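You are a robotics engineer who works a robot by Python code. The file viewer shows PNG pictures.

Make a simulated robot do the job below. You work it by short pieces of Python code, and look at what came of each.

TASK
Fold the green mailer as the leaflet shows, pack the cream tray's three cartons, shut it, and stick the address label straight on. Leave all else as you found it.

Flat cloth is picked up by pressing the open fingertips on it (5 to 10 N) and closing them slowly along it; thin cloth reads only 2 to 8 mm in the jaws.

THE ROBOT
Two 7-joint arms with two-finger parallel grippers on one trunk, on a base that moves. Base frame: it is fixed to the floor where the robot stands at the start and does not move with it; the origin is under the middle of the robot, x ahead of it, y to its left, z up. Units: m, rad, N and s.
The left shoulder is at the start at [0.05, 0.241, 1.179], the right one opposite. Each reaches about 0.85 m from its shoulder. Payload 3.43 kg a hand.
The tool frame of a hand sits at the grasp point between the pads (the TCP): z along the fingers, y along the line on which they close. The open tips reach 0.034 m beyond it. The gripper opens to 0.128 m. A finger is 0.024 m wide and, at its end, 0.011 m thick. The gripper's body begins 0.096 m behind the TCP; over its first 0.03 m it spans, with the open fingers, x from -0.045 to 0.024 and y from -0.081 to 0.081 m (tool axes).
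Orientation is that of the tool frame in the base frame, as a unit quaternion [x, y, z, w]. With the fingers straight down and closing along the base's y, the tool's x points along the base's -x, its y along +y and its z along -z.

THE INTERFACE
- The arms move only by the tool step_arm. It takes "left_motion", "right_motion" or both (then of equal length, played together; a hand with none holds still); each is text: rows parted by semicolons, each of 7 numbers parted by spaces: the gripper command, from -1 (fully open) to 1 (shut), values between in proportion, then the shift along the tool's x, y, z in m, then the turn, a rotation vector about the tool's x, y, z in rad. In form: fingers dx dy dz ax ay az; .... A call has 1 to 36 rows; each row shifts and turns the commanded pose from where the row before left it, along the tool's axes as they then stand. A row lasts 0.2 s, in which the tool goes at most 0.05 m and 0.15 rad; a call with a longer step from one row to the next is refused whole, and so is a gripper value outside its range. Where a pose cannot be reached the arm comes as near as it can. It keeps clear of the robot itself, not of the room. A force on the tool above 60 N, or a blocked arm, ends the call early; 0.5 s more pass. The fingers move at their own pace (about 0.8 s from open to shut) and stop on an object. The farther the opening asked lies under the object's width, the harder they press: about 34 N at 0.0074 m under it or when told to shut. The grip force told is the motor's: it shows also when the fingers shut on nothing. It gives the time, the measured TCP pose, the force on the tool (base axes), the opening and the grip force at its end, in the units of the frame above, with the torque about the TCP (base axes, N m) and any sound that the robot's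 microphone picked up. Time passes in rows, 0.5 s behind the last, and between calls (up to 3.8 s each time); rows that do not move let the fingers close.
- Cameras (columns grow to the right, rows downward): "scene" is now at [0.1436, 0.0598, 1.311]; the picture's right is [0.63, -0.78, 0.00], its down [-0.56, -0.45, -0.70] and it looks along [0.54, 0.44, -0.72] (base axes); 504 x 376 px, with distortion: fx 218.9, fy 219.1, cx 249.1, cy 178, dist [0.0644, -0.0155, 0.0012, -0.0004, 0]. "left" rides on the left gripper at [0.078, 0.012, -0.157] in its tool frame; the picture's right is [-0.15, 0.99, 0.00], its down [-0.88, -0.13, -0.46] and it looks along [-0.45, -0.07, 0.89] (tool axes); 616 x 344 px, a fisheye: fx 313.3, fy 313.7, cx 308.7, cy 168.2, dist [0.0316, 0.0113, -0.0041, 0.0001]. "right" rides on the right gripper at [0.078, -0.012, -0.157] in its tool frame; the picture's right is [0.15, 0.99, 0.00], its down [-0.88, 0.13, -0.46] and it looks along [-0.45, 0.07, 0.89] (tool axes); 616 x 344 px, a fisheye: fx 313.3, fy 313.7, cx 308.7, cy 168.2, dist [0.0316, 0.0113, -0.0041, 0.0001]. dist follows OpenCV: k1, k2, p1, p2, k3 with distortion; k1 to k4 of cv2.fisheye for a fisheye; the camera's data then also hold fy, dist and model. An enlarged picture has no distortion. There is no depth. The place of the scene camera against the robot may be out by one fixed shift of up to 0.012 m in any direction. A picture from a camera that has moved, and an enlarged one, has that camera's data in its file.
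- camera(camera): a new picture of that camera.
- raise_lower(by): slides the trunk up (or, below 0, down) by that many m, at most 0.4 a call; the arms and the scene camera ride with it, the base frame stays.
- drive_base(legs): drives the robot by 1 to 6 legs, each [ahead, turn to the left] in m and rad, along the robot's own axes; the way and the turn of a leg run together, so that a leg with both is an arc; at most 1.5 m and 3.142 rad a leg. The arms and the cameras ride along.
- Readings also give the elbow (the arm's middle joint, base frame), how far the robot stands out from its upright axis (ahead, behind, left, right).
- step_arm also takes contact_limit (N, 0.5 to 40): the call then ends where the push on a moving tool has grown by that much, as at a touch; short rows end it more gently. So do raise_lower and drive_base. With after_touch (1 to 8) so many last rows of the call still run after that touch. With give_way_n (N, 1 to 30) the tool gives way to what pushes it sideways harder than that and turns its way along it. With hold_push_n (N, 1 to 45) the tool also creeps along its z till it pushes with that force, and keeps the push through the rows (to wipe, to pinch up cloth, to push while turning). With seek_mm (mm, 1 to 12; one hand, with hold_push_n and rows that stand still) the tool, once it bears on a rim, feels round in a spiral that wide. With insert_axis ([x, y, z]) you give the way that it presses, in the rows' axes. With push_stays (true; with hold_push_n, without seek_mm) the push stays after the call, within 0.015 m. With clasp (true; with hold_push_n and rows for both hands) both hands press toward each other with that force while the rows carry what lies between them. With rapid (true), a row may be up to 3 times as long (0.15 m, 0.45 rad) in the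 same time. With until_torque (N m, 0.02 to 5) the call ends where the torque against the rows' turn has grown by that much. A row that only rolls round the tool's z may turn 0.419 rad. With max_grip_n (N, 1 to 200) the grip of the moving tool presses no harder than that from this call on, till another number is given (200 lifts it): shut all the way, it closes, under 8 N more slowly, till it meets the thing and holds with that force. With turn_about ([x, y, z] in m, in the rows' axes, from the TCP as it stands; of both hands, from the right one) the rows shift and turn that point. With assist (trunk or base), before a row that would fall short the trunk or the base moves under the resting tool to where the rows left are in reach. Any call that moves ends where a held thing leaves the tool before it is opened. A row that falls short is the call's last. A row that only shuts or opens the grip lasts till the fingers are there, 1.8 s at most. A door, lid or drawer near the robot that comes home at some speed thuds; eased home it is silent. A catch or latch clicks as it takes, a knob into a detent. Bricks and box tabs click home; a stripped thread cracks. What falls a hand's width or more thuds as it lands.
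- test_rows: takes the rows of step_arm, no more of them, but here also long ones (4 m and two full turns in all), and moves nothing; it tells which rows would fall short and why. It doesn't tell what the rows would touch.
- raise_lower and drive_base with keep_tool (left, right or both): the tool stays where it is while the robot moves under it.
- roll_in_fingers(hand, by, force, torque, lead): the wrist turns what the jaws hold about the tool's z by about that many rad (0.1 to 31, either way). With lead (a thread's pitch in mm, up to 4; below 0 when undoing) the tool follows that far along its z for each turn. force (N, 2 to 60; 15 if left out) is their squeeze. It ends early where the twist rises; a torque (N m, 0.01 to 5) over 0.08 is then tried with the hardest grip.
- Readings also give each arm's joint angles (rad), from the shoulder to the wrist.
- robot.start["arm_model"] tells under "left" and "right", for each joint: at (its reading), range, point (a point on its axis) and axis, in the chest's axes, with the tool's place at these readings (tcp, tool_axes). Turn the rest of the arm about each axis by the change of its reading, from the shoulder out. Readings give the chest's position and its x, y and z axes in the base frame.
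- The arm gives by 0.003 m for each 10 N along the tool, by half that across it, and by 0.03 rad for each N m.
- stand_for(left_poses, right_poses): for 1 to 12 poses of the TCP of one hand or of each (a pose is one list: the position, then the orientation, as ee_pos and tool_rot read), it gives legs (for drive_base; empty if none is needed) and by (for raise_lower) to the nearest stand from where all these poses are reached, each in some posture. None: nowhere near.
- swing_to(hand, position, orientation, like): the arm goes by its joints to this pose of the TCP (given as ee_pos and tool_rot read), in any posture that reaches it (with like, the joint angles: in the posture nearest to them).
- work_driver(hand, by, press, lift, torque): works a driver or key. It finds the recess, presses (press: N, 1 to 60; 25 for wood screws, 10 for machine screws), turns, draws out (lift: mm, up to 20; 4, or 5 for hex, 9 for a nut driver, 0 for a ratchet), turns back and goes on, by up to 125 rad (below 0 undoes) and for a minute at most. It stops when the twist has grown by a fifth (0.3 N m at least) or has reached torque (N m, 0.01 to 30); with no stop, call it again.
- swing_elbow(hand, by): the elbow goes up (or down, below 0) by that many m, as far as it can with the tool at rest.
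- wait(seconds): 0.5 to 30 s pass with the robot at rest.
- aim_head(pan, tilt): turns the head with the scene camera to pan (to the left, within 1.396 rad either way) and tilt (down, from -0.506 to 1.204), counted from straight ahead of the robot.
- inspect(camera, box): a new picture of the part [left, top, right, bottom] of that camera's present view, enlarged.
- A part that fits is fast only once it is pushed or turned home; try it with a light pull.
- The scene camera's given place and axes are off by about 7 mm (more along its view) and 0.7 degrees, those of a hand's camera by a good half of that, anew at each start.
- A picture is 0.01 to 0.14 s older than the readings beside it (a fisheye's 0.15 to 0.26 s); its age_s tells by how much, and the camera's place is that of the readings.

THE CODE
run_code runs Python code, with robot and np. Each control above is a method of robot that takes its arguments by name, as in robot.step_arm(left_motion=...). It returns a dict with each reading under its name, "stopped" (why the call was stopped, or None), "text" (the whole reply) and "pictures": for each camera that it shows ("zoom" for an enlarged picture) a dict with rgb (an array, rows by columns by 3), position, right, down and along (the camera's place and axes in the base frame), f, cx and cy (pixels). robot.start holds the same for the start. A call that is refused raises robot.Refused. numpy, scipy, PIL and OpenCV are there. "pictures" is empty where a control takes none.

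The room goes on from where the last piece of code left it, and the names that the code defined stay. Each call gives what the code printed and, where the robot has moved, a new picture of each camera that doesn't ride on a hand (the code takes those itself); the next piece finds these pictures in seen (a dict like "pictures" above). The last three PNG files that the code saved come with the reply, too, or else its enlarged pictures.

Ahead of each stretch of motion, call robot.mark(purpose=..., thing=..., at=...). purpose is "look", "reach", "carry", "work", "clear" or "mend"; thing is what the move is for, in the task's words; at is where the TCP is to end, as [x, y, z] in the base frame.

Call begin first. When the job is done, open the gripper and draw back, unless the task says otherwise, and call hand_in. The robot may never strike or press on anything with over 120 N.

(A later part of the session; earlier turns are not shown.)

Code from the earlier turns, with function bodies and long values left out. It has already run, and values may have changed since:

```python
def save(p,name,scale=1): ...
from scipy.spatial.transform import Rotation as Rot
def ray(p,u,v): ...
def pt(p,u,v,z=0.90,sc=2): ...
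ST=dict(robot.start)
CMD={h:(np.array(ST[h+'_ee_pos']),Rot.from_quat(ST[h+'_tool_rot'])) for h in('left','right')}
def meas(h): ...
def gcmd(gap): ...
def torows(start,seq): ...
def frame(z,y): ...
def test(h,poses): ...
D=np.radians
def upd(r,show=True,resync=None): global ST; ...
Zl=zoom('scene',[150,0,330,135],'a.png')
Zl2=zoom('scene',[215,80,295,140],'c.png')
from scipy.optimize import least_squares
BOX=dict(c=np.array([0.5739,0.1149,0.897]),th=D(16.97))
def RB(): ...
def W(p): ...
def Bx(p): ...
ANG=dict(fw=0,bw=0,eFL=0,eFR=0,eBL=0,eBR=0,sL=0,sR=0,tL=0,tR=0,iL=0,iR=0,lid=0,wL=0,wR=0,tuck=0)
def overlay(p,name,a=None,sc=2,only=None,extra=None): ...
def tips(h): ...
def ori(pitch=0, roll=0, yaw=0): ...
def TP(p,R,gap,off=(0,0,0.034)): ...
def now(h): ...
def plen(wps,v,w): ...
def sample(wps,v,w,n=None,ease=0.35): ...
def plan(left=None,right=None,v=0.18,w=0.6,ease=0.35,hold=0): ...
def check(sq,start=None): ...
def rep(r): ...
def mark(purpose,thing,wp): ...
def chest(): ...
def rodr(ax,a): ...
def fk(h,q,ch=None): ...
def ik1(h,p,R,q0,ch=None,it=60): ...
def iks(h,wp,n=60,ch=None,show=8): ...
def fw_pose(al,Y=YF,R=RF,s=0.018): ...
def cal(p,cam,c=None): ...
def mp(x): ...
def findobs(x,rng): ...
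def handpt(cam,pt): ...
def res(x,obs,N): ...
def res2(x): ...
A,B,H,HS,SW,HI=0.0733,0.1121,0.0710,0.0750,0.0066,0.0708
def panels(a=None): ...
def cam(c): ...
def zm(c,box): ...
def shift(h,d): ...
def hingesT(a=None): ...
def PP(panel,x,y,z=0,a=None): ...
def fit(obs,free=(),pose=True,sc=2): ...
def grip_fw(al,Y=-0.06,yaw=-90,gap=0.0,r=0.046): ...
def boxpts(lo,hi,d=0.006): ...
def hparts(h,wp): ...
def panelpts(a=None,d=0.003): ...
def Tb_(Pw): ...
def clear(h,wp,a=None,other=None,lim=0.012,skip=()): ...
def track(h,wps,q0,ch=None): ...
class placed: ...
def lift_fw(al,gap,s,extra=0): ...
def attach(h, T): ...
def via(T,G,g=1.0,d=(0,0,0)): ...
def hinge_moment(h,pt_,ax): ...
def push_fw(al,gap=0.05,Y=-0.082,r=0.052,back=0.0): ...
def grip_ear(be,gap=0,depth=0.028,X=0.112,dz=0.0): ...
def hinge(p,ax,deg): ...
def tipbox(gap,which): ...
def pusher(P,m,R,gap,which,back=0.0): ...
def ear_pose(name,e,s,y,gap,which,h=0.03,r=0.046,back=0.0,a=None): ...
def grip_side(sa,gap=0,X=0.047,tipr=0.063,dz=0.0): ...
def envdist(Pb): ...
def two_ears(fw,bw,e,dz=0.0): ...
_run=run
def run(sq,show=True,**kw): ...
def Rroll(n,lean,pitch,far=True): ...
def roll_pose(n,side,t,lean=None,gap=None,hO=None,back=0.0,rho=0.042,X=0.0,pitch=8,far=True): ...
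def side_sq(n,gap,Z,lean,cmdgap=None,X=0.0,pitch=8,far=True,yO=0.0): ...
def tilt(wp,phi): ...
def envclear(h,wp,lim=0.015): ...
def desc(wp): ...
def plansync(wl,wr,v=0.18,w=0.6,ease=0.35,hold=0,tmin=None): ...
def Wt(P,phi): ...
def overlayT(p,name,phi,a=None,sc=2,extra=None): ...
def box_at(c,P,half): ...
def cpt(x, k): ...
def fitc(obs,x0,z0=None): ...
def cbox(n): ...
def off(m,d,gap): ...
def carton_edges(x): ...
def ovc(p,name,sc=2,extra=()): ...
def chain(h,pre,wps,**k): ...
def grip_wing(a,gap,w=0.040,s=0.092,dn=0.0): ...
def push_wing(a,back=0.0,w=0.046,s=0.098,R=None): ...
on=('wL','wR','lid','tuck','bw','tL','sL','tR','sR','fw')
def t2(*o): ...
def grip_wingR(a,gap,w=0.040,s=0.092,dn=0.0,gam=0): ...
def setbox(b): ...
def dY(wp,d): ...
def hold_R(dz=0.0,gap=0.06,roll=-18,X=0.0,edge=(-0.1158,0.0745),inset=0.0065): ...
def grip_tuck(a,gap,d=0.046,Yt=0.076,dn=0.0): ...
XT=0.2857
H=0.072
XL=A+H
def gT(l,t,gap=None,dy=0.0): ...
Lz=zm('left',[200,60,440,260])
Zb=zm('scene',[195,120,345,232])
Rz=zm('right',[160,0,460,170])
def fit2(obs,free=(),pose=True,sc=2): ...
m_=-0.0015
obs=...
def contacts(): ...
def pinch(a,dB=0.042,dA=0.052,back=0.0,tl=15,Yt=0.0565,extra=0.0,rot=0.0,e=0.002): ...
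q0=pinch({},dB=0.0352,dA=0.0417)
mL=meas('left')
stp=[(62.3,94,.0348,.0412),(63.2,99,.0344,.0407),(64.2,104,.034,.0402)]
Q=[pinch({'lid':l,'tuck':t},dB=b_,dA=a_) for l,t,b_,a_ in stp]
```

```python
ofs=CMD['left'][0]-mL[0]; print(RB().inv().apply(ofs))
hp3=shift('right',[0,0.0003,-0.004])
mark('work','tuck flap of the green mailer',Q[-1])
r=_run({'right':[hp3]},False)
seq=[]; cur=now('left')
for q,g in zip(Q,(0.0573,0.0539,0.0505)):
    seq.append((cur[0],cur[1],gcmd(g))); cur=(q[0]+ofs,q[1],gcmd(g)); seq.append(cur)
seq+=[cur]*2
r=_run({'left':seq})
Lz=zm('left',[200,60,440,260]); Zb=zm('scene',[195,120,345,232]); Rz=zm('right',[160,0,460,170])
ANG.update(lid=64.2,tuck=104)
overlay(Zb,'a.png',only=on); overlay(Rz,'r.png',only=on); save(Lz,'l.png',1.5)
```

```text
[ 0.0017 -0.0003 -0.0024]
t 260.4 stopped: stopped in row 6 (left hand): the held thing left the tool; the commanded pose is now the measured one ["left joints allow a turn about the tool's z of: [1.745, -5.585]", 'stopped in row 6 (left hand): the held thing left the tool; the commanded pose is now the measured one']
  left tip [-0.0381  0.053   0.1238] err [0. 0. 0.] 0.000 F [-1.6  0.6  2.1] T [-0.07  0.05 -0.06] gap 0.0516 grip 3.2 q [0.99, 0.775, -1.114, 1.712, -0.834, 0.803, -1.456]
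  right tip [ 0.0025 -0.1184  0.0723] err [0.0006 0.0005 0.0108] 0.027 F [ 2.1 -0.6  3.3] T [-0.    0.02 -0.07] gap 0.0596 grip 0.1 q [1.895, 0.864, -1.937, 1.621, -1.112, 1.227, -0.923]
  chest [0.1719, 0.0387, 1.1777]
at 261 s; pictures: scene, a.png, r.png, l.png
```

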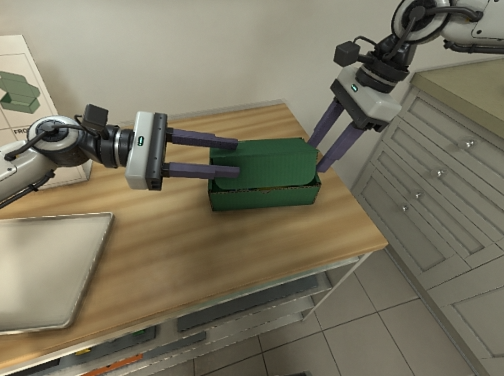

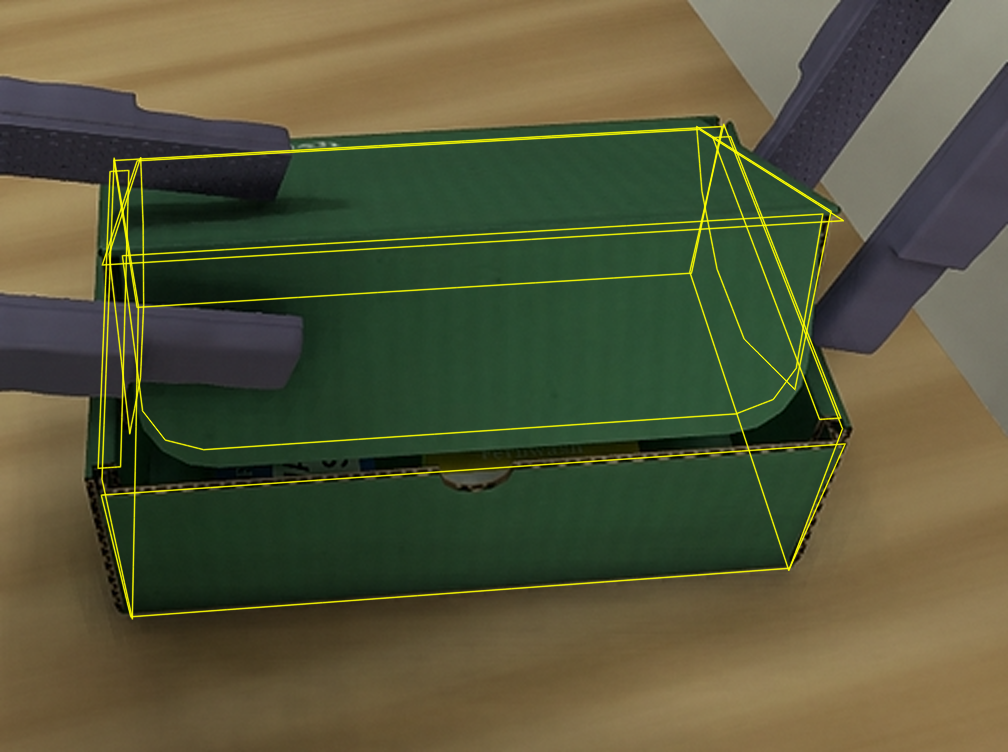

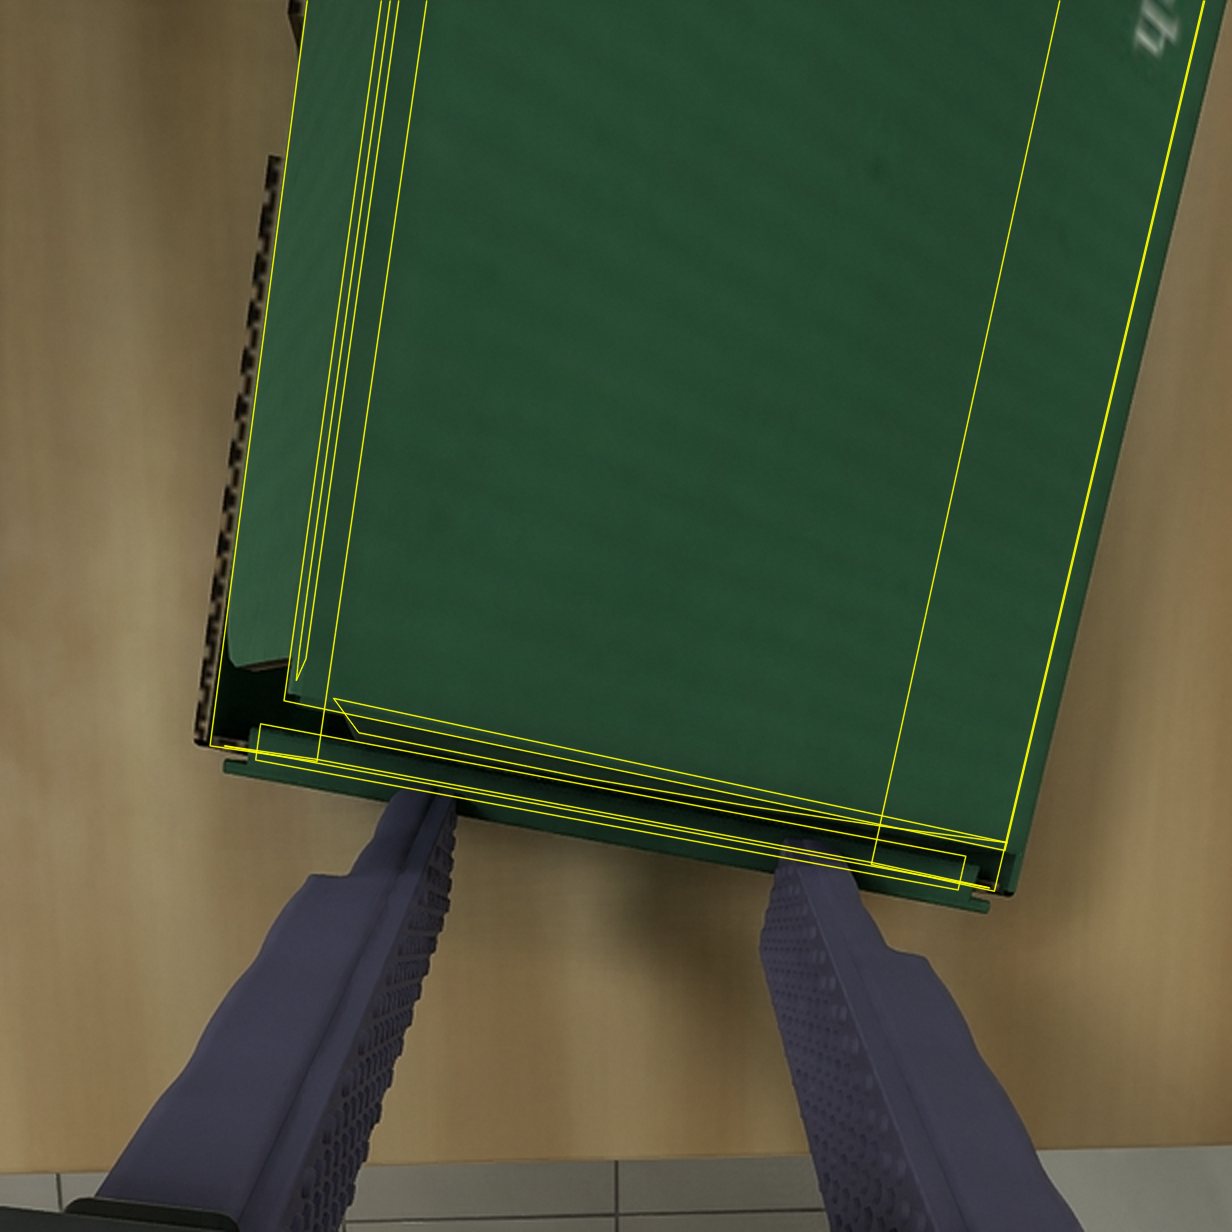

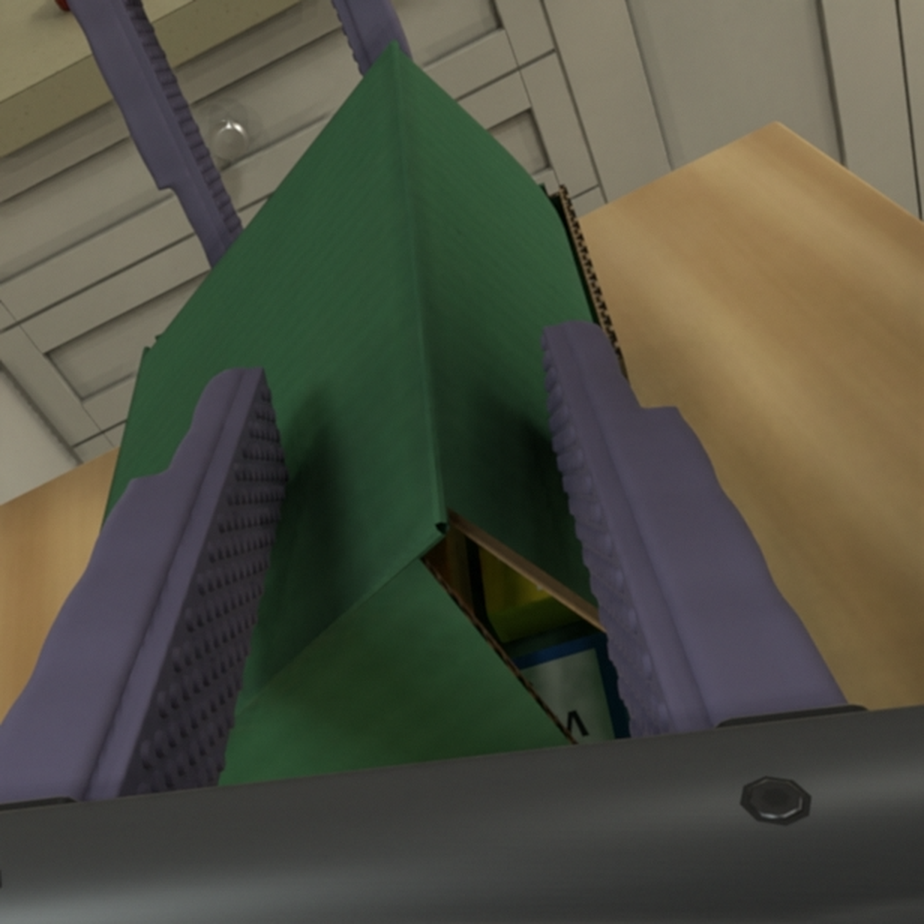

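```python
CMD['right']=meas('right')
obs=[(Zb,'fw',(-A-H,B,m_),(99,494)),(Zb,'fw',(-A-H,-B,m_),(843,438)),(Zb,'fw',(-A,B,-.003),(123,613)),(Zb,'fw',(-A,-B,-.003),(793,565)),
 (Zb,'lid',(XT,.103,m_),(101,255)),(Zb,'lid',(XT,-.103,m_),(838,212)),(Zb,'tuck',((.353,.07,-.003),(.353,-.07,-.003)),(480,449)),(Zb,'sR',(.0726,-B-HS,m_),(727,127)),
 (Lz,'lid',(XT,.103,m_),(441*4/3,527*4/3)),(Lz,'lid',(XT,-.103,m_),(393*4/3,46*4/3)),(Lz,'tuck',((.353,.07,-.003),(.353,-.07,-.003)),(580*4/3,283*4/3)),(Lz,'fw',((-A-H,.1,0),(-A-H,-.1,0)),(588*4/3,280*4/3)),
 (Rz,'lid',(XT,-.103,m_),(291,698)),(Rz,'sR',(-.0726,-B-HS,m_),(223,766)),(Rz,'sR',(.0726,-B-HS,m_),(989,907)),(Rz,'fw',(-A-H,-B,m_),(200,742)),(Rz,'bw',(XL,-B,m_),(1009,890)),(Rz,'tuck',((.353,.07,-.003),(.353,-.07,-.003)),(265,300)),(Rz,'fw',((-A-H,.1,0),(-A-H,-.1,0)),(262,300))]
fit2(obs,free=('lid','tuck','fw','bw'))
hz=PP('bw',XL,0,m_); tp=PP('tuck',.353,0,-.003); wt=PP('fw',-A-H,0,0)
print('flap tip',tp,'fw top inner',wt,'radii',np.linalg.norm(tp-hz),np.linalg.norm(wt-hz))
print({k:np.round(v,4) for k,v in contacts().items()})
Z1=zm('left',[310,95,370,155]); save(Z1,'a.png',1.5); Z2=zm('right',[185,80,245,140]); save(Z2,'b.png',1.5)
```

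```text
box [0.6795 0.1092 0.8828] 13.75 {'lid': 64.3, 'tuck': 93.9, 'fw': 85.3, 'bw': 87.8} res mm [1.3 3.4 1.6 2.5 0.4 1.2 1.6 2.1 1.8 1.1 0.4 1.6 0.3 3.  1.9 0.6 2.1 0.1 1.1]
flap tip [-0.0768  0.      0.0754] fw top inner [-0.0778  0.      0.0704] radii 0.1529370236053191 0.15381168595654324
{'A': array([0.0381, 0.0562, 0.0009]), 'B': array([0.0321, 0.0563, 0.0008])}
at 261 s; pictures: a.png, b.png
```

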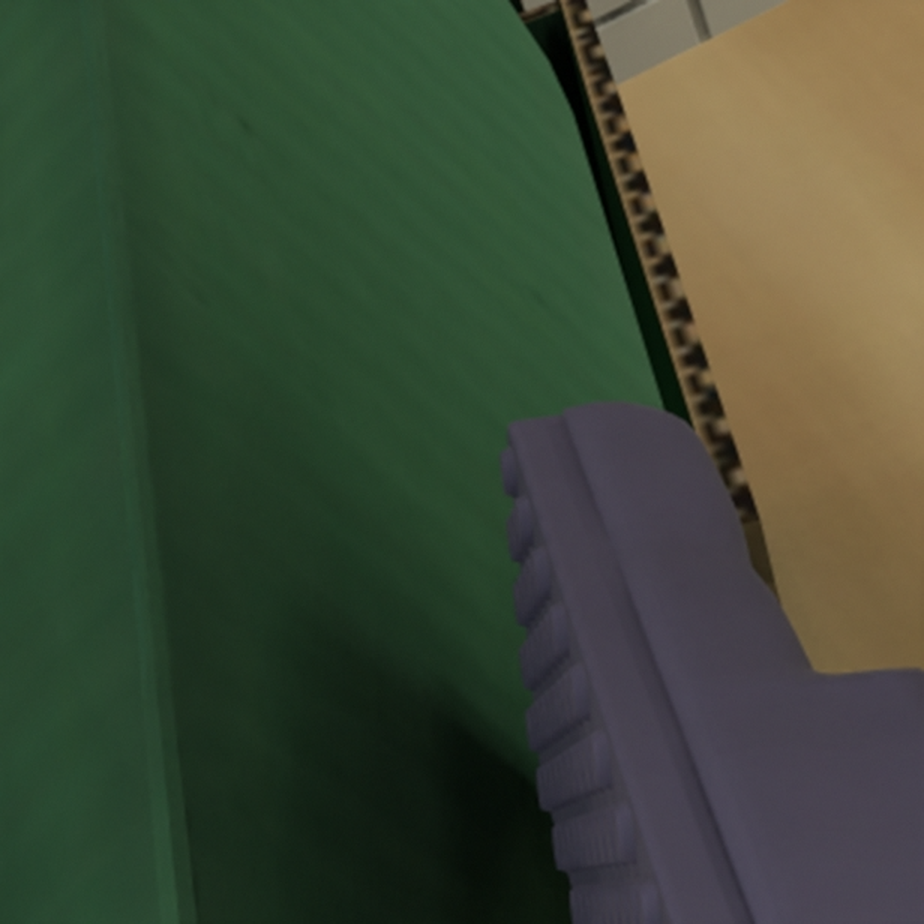

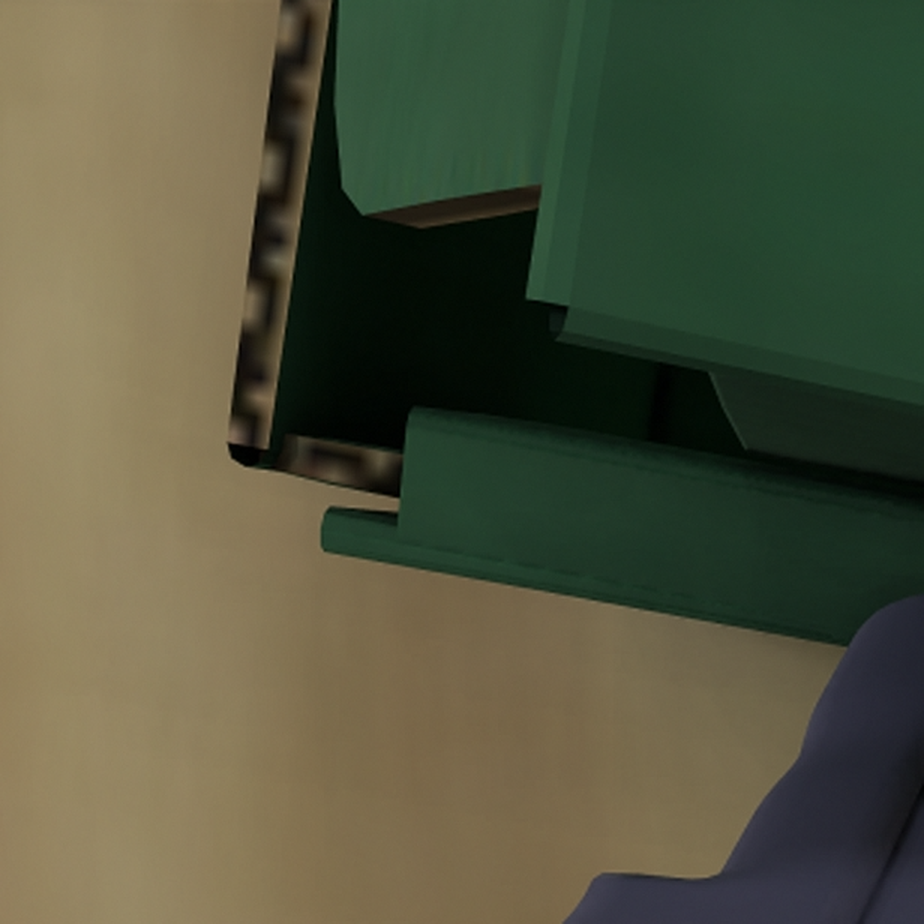

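```python
hp4=shift('right',[0,0,-0.006])
mark('work','lid of the green mailer',now('left'))
r=_run({'right':[shift('right',[0,0,-0.003]),hp4]},False)
def about_hinge(wp,deg,d=(0,0,0)):
    c=W(hz); Q=Rot.from_rotvec(RB().apply([0,-1,0])*D(deg)); return (c+Q.apply(wp[0]-c)+RB().apply(d),Q*wp[1],wp[2])
p0=now('left')
seq=[about_hinge(p0,a_,(x_,0,-0.0005)) for a_,x_ in((0.4,0.0012),(1.3,0.002),(2.6,0.002),(4.2,0.0018),(6,0.0014),(7.8,0.001),(9,0.0005))]
print(desc(seq[-1]),clear('left',seq[-1],{'lid':73.3,'tuck':95},lim=0.02,skip=('lid','tuck')))
mark('work','lid of the green mailer',seq[-1])
r=_run({'left':seq}); ANG.update(lid=73,tuck=95)
Lz=zm('left',[200,60,440,260]); Zb=zm('scene',[195,120,345,232]); Rz=zm('right',[160,0,460,170])
overlay(Zb,'a.png',only=on); save(Rz,'r.png',1.5); save(Lz,'l.png',1.5)
```

```text
tip [-0.047   0.0526  0.1044] z [ 0.0988 -0.9669 -0.2354] y [-0.9191  0.002  -0.394 ] gap 0.0505 ['f+-fw 10', 'f--wL 10']
t 263.5 stopped: None ["left joints allow a turn about the tool's z of: [1.571, -5.934]"]
  left tip [-0.0469  0.0523  0.118 ] err [-0.     -0.0001  0.0125] 0.035 F [-0.5  1.2 20.7] T [-0.56  0.2  -0.07] gap 0.0527 grip 10.2 q [0.887, 0.785, -1.056, 1.758, -0.85, 0.744, -1.649]
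  right tip [ 0.0011 -0.1184  0.0719] err [-0.0001  0.      0.0056] 0.004 F [ 0.8 -0.8 11.8] T [ 0.19  0.1  -0.04] gap 0.0596 grip 0.1 q [1.888, 0.864, -1.934, 1.616, -1.11, 1.222, -0.93]
  chest [0.1706, 0.0365, 1.18]
at 264 s; pictures: scene, a.png, r.png, l.png
```

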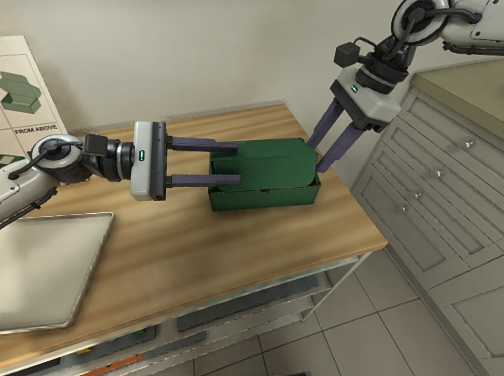

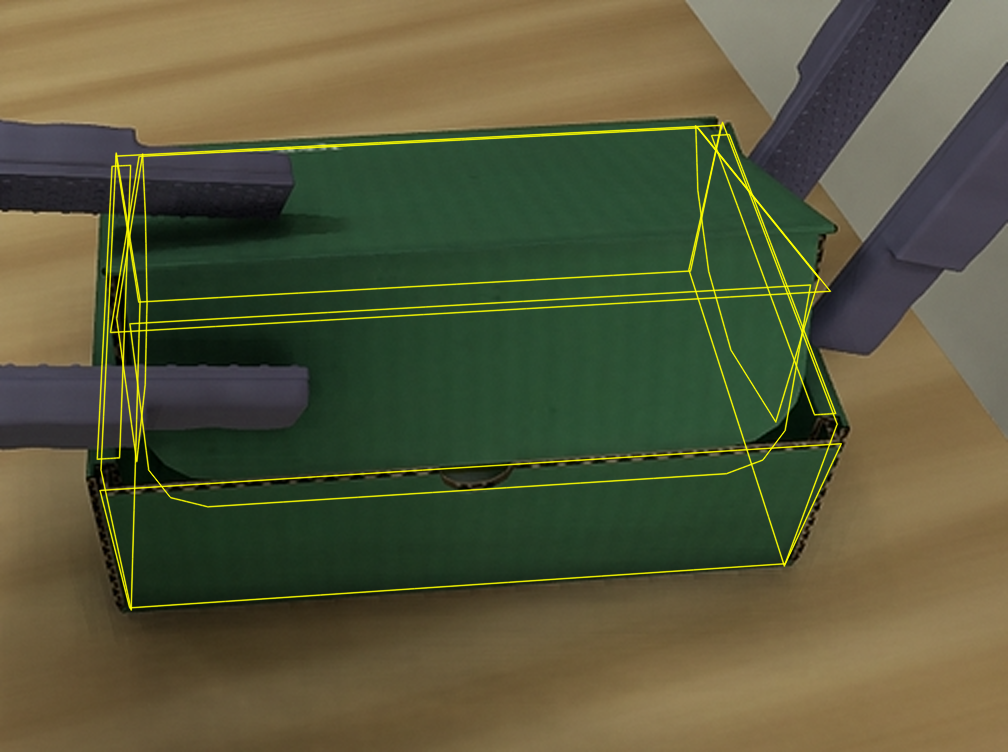

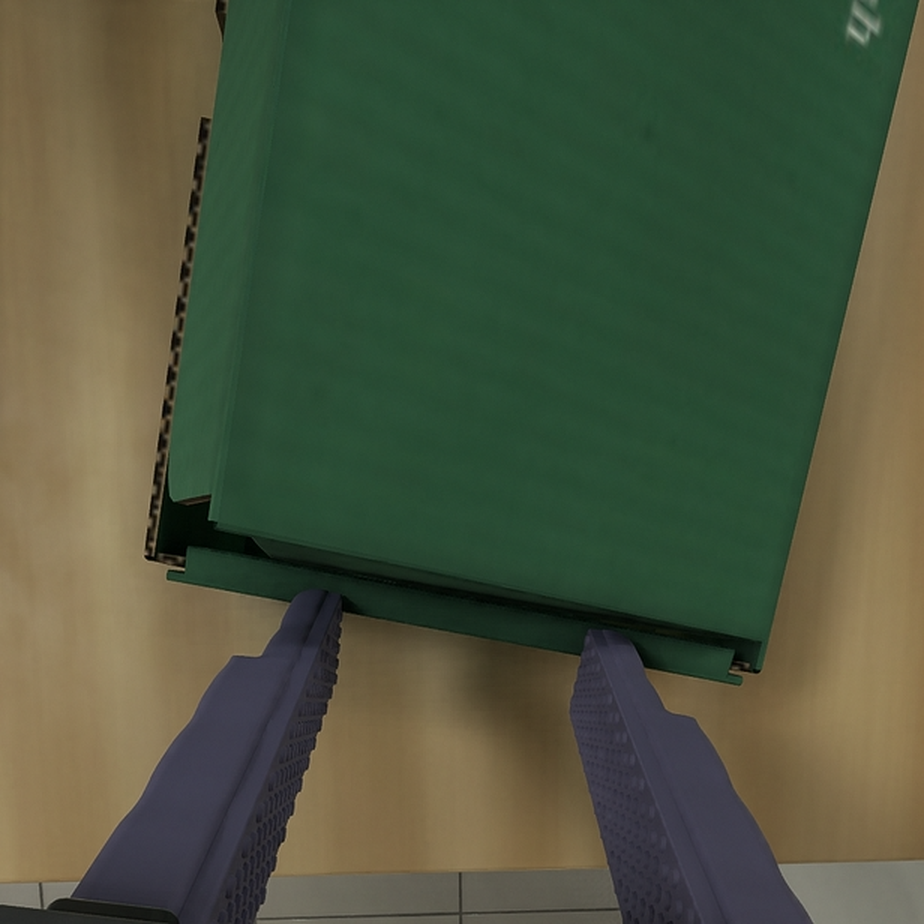

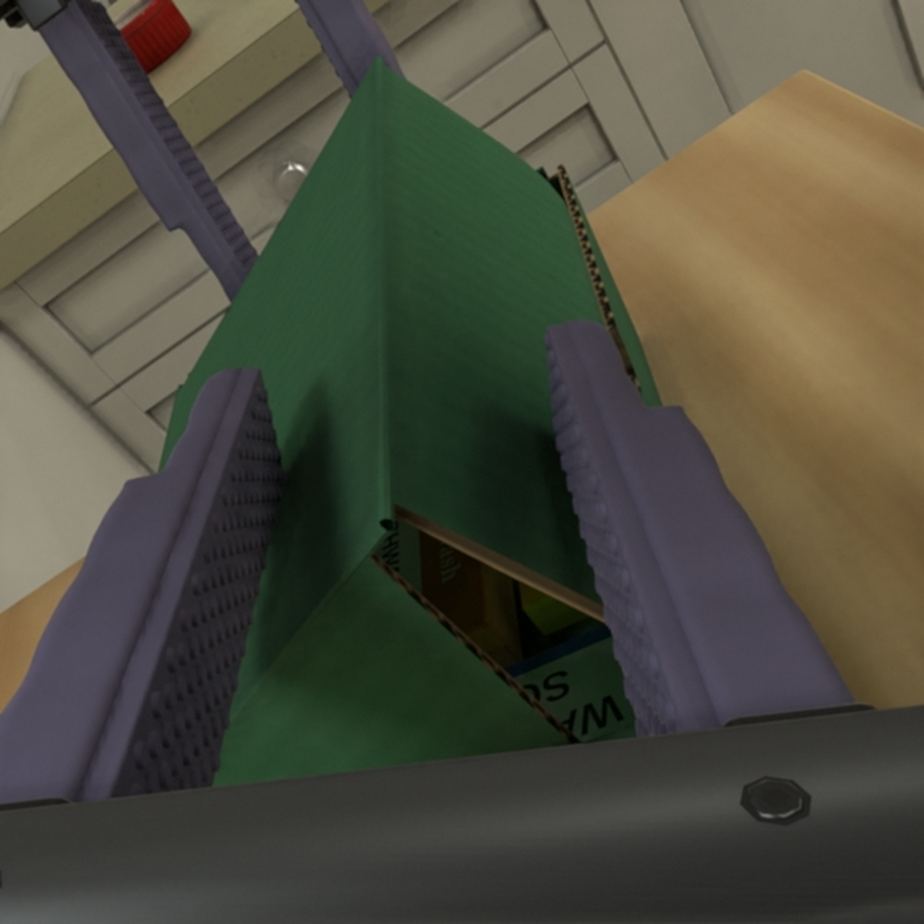

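```python
Z1=zm('left',[325,85,385,145]); save(Z1,'a.png',1.5); Z2=zm('right',[185,80,245,140]); save(Z2,'b.png',1.5); Z3=zm('scene',[245,175,290,208]); save(Z3,'c.png',2)
```

```text
at 264 s; pictures: a.png, b.png, c.png
```

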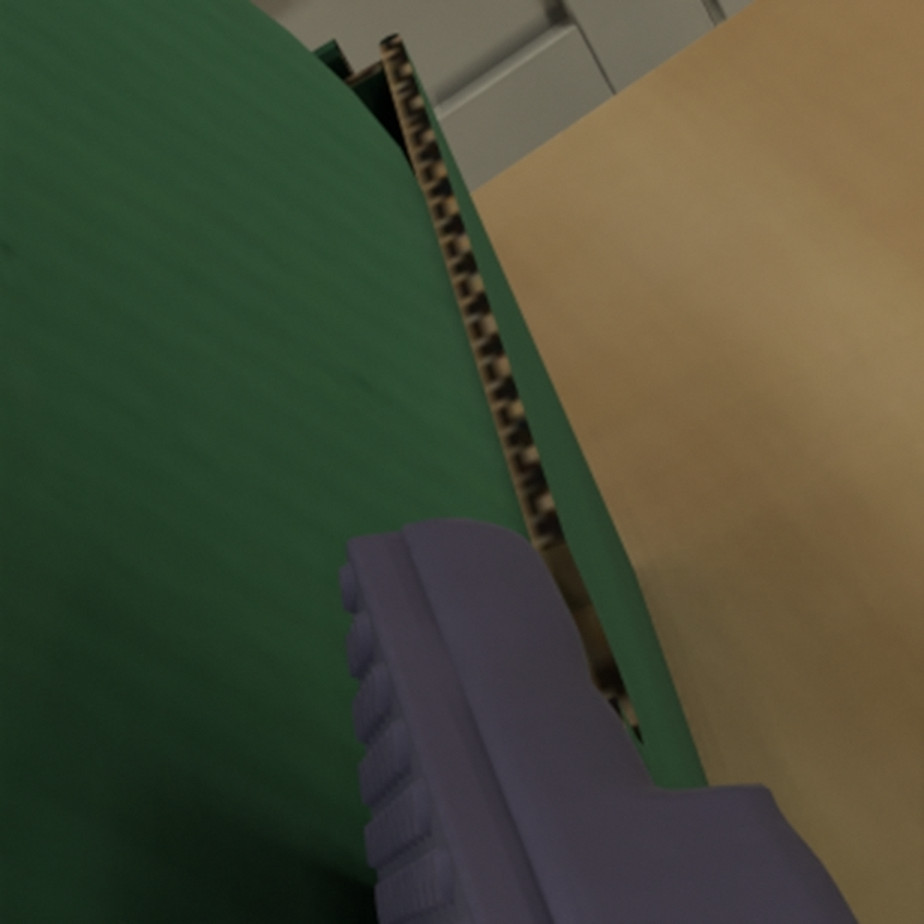

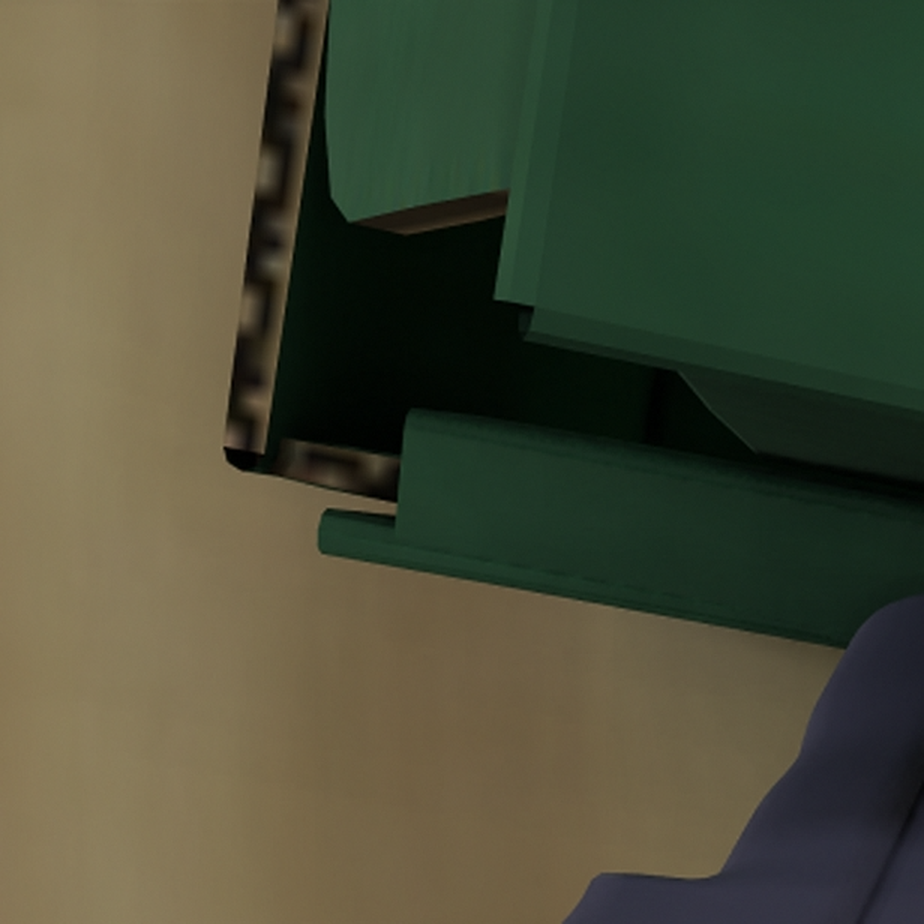

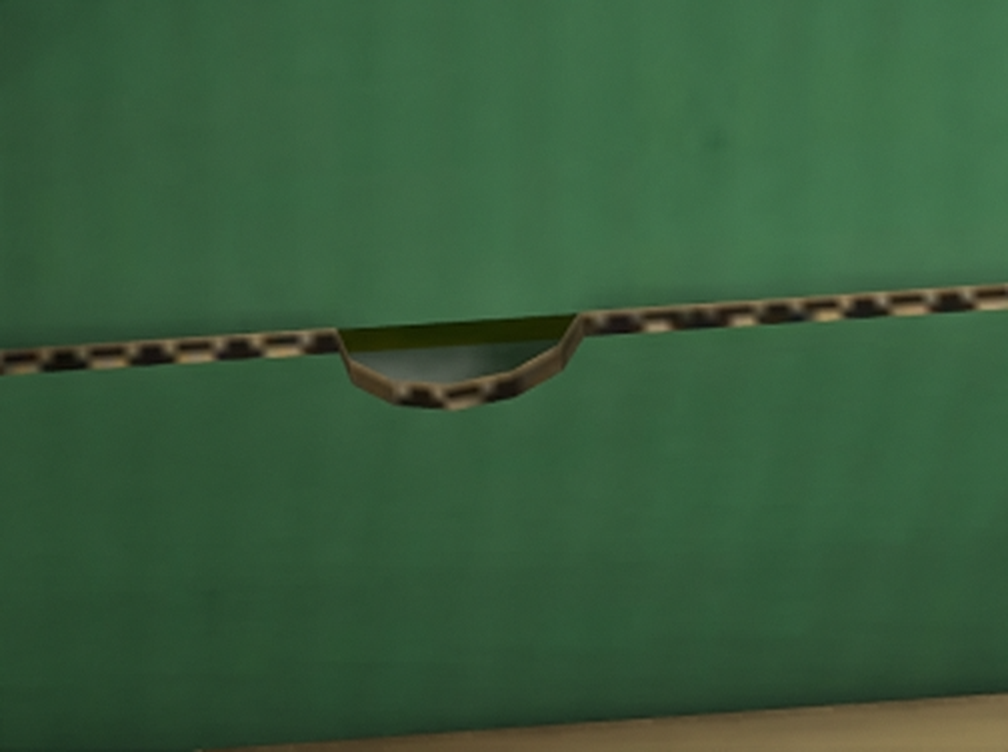

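```python
q=shift('left',[0.0005,0,0.005]); seq=[(q[0],q[1],gcmd(0.047))]*3
mark('mend','tuck flap of the green mailer',q)
r=_run({'left':seq})
Z1=zm('left',[290,70,400,180]); save(Z1,'a.png',1.5); Zb=zm('scene',[195,120,345,232]); save(Zb,'b.png',2); Rz=zm('right',[160,0,460,170])
```

```text
t 264.4 stopped: stopped in row 3 (left hand): the held thing left the tool; the commanded pose is now the measured one ["left joints allow a turn about the tool's z of: [1.571, -5.934]", 'stopped in row 3 (left hand): the held thing left the tool; the commanded pose is now the measured one']
  left tip [-0.0489  0.0525  0.1092] err [0. 0. 0.] 0.000 F [-1.9  0.1  1.9] T [-0.1   0.02 -0.03] gap 0.0456 grip 2.2 q [0.899, 0.791, -1.075, 1.763, -0.874, 0.747, -1.627]
  right tip [ 0.0015 -0.1179  0.0697] err [0.0003 0.0004 0.0033] 0.007 F [-0.2 -0.1  1.4] T [-0.    0.03 -0.01] gap 0.0596 grip 0.2 q [1.89, 0.867, -1.93, 1.62, -1.108, 1.223, -0.927]
  chest [0.171, 0.0363, 1.1782]
at 264 s; pictures: scene, a.png, b.png
```

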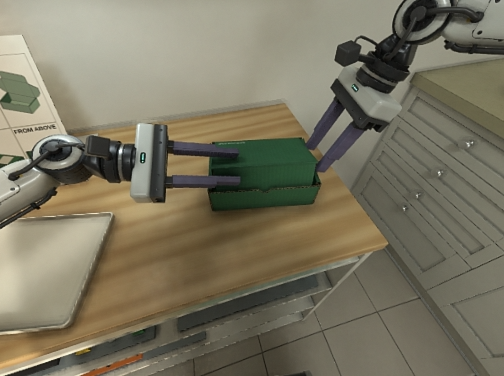

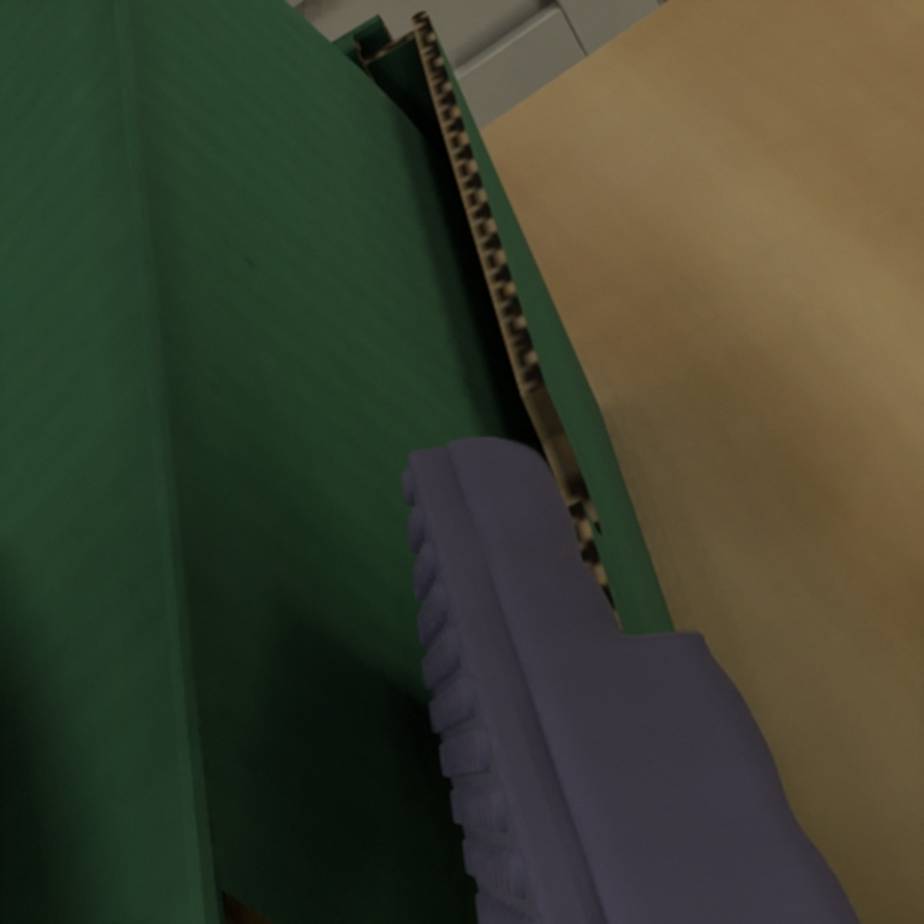

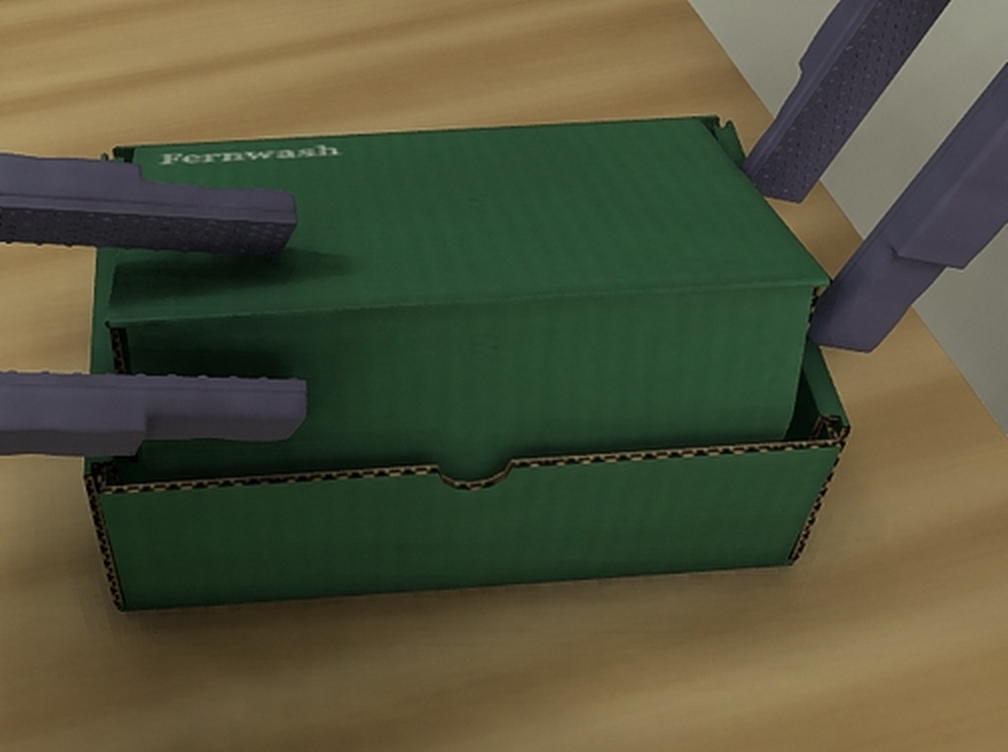

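```python
CMD['right']=meas('right'); ANG.update(lid=73,tuck=99)
print({k:np.round(v,4) for k,v in contacts().items()},desc(now('left')))
def poseA(lid,xi,gap,dA=0.029,Yt=0.056,tl=15,e=0.001):
    PA=(hingesT({'lid':lid})['lid']@[XT-dA,Yt,-0.003-e,1])[:3]
    x0=np.array([np.cos(D(xi)),0,np.sin(D(xi))]); z0=np.array([0,-1.,0]); y=np.cross(z0,x0); z=z0*np.cos(D(tl))-x0*np.sin(D(tl)); x=np.cross(y,z)
    return (W(PA+y*gap/2+0.0105*x-0.033*z),RB()*Rot.from_matrix(np.stack([x,y,z],1)),gcmd(gap))
wl=[poseA(76,109,0.055),poseA(81,101,0.055),poseA(87,94,0.055),poseA(92,90,0.055)]
for l,q in zip((76,81,87,92),wl): print(desc(q),clear('left',q,{'lid':l,'tuck':92},lim=0.015,skip=('lid',)))
sq=plan(left=wl,v=0.035,w=0.3); sq['left']=[(p,R,gcmd(0.055)) for p,R,g in sq['left']]; t_=check(sq); print(len(sq['left']),t_); assert 'every row' in t_
mark('work','lid of the green mailer',wl[-1])
r=_run(sq)
ANG.update(lid=92,tuck=90)
Zb=zm('scene',[195,120,345,232]); overlay(Zb,'a.png',only=('lid','fw','tL','tR')); Lz=zm('left',[160,40,480,300]); save(Lz,'l.png',1.5)
```

```text
{'A': array([0.0332, 0.0559, 0.0022]), 'B': array([0.0268, 0.0562, 0.0031])} tip [-0.0489  0.0525  0.1092] z [ 0.0937 -0.9681 -0.2323] y [-0.9175  0.0066 -0.3976] gap 0.0470
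tip [-0.0594  0.0523  0.1043] z [ 0.0843 -0.9659 -0.2447] y [-0.9455 -0.     -0.3256] gap 0.0550 ['f+-fw 14', 'f--wL 11']
tip [-0.0616  0.0523  0.099 ] z [ 0.0494 -0.9659 -0.2541] y [-0.9816  0.     -0.1908] gap 0.0550 ['f+-fw 14', 'f--wL 12']
tip [-0.0628  0.0523  0.091 ] z [ 0.0181 -0.9659 -0.2582] y [-0.9976  0.     -0.0698] gap 0.0550 ['f+-fw 13', 'f--wL 13']
tip [-0.0628  0.0523  0.0832] z [ 0.     -0.9659 -0.2588] y [-1. -0.  0.] gap 0.0550 ['f+-fw 12', 'f--eFL 15', 'f--sL 13', 'f--tL 12', 'f--iL 11', 'f--wL 13']
9 every row is in reach
t 266.5 stopped: None ["left joints allow a turn about the tool's z of: [1.92, -5.411]"]
  left tip [-0.0625  0.0522  0.0812] err [ 0.0001 -0.     -0.0022] 0.008 F [0.  0.1 2.4] T [-0.07 -0.11 -0.01] gap 0.0552 grip 0.1 q [0.929, 0.77, -1.155, 1.686, -0.791, 0.829, -1.34]
  right tip [ 0.0009 -0.1167  0.0696] err [-0.0005  0.0012 -0.0001] 0.003 F [0.6 0.1 2. ] T [0.06 0.11 0.  ] gap 0.0597 grip 0.0 q [1.888, 0.866, -1.93, 1.616, -1.107, 1.223, -0.929]
  chest [0.1712, 0.0365, 1.1785]
at 267 s; pictures: scene, a.png, l.png
```

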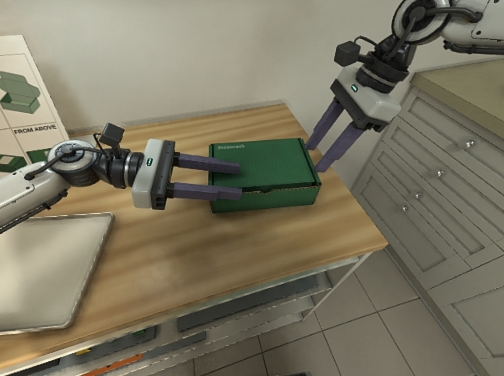

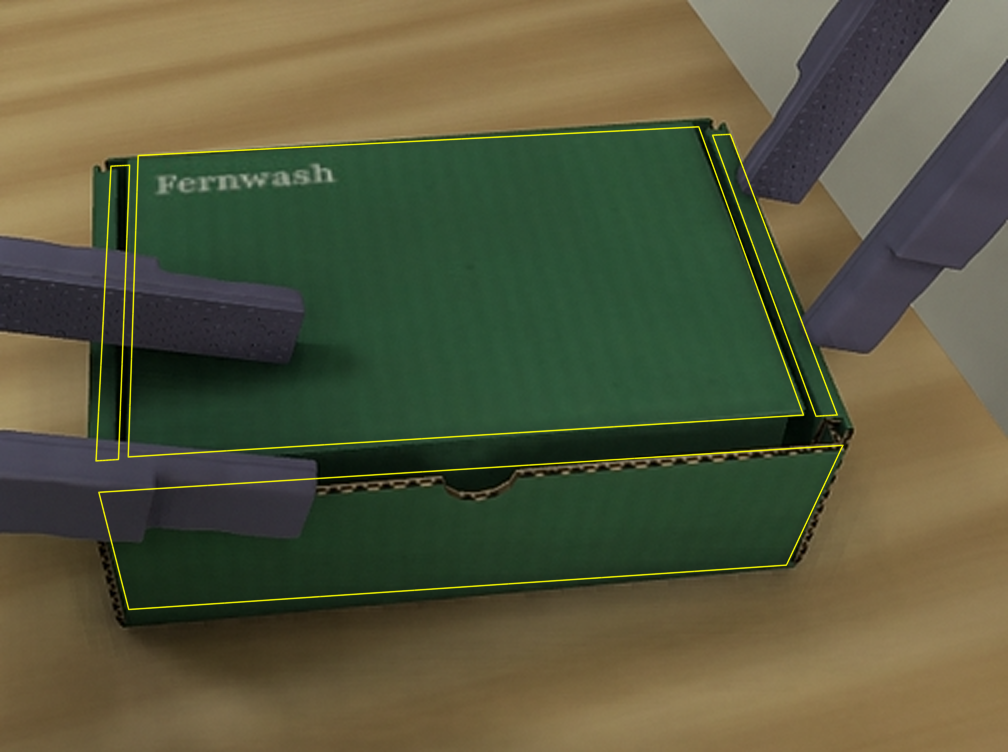

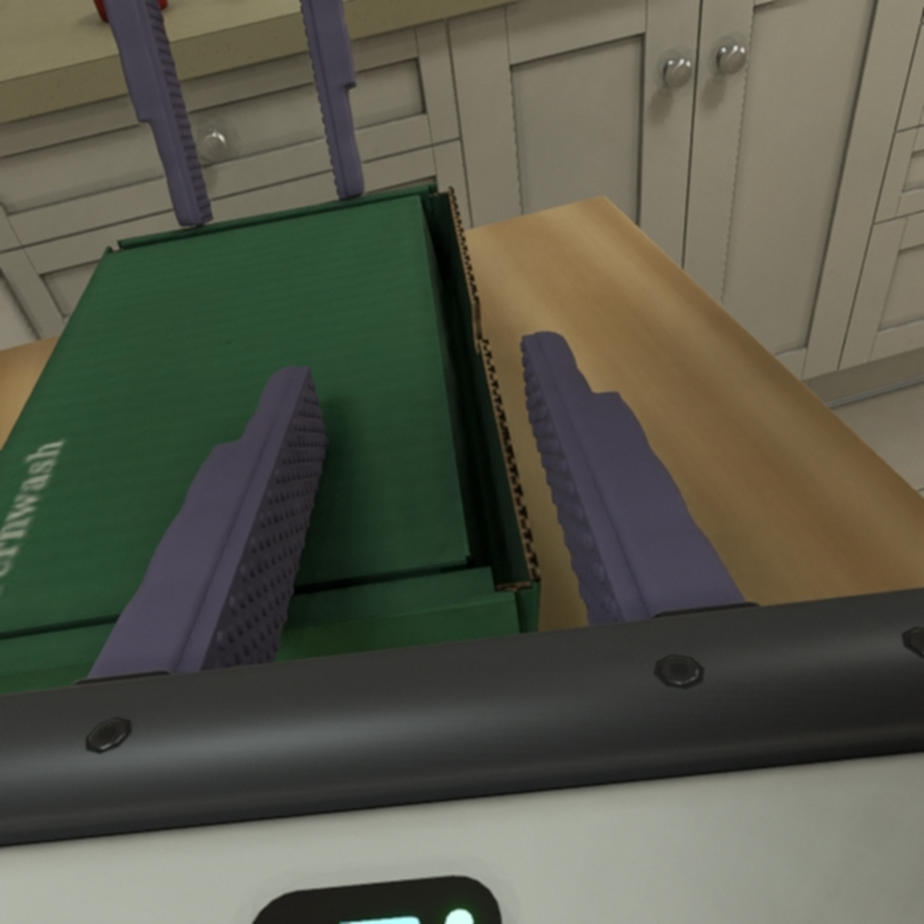

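```python
seq=[shift('left',[0,0,-0.002*k]) for k in(1,2,3)]; seq+=[seq[-1]]
mark('work','lid of the green mailer',seq[-1])
r=_run({'left':seq})
Zb=zm('scene',[195,120,345,232]); save(Zb,'a.png',2)
for nm in('Zl','Zl2','Zl_'):
    print(nm,globals()[nm]['rgb'].shape,globals()[nm]['position'])
save(Zl,'b.png',2); save(Zl2,'c.png',2)
```

```text
t 267.4 stopped: None ["left joints allow a turn about the tool's z of: [1.92, -5.411]"]
  left tip [-0.0619  0.052   0.0809] err [ 0.0007 -0.0002  0.0033] 0.017 F [-0.  -0.5  8.3] T [-0.26 -0.23 -0.04] gap 0.0552 grip 0.2 q [0.915, 0.768, -1.148, 1.682, -0.789, 0.827, -1.363]
  right tip [ 0.0009 -0.1168  0.0697] err [-0.0007  0.0011  0.    ] 0.000 F [1.  1.2 2.4] T [0.05 0.05 0.  ] gap 0.0596 grip 0.1 q [1.888, 0.866, -1.932, 1.616, -1.108, 1.223, -0.929]
  chest [0.1708, 0.0364, 1.1786]
Zl (376, 504, 3) [0.2153 0.1137 1.311 ]
Zl2 (376, 504, 3) [0.2153 0.1137 1.311 ]
Zl_ (376, 504, 3) [0.212  0.1191 1.3025]
at 267 s; pictures: scene, a.png, b.png, c.png
```

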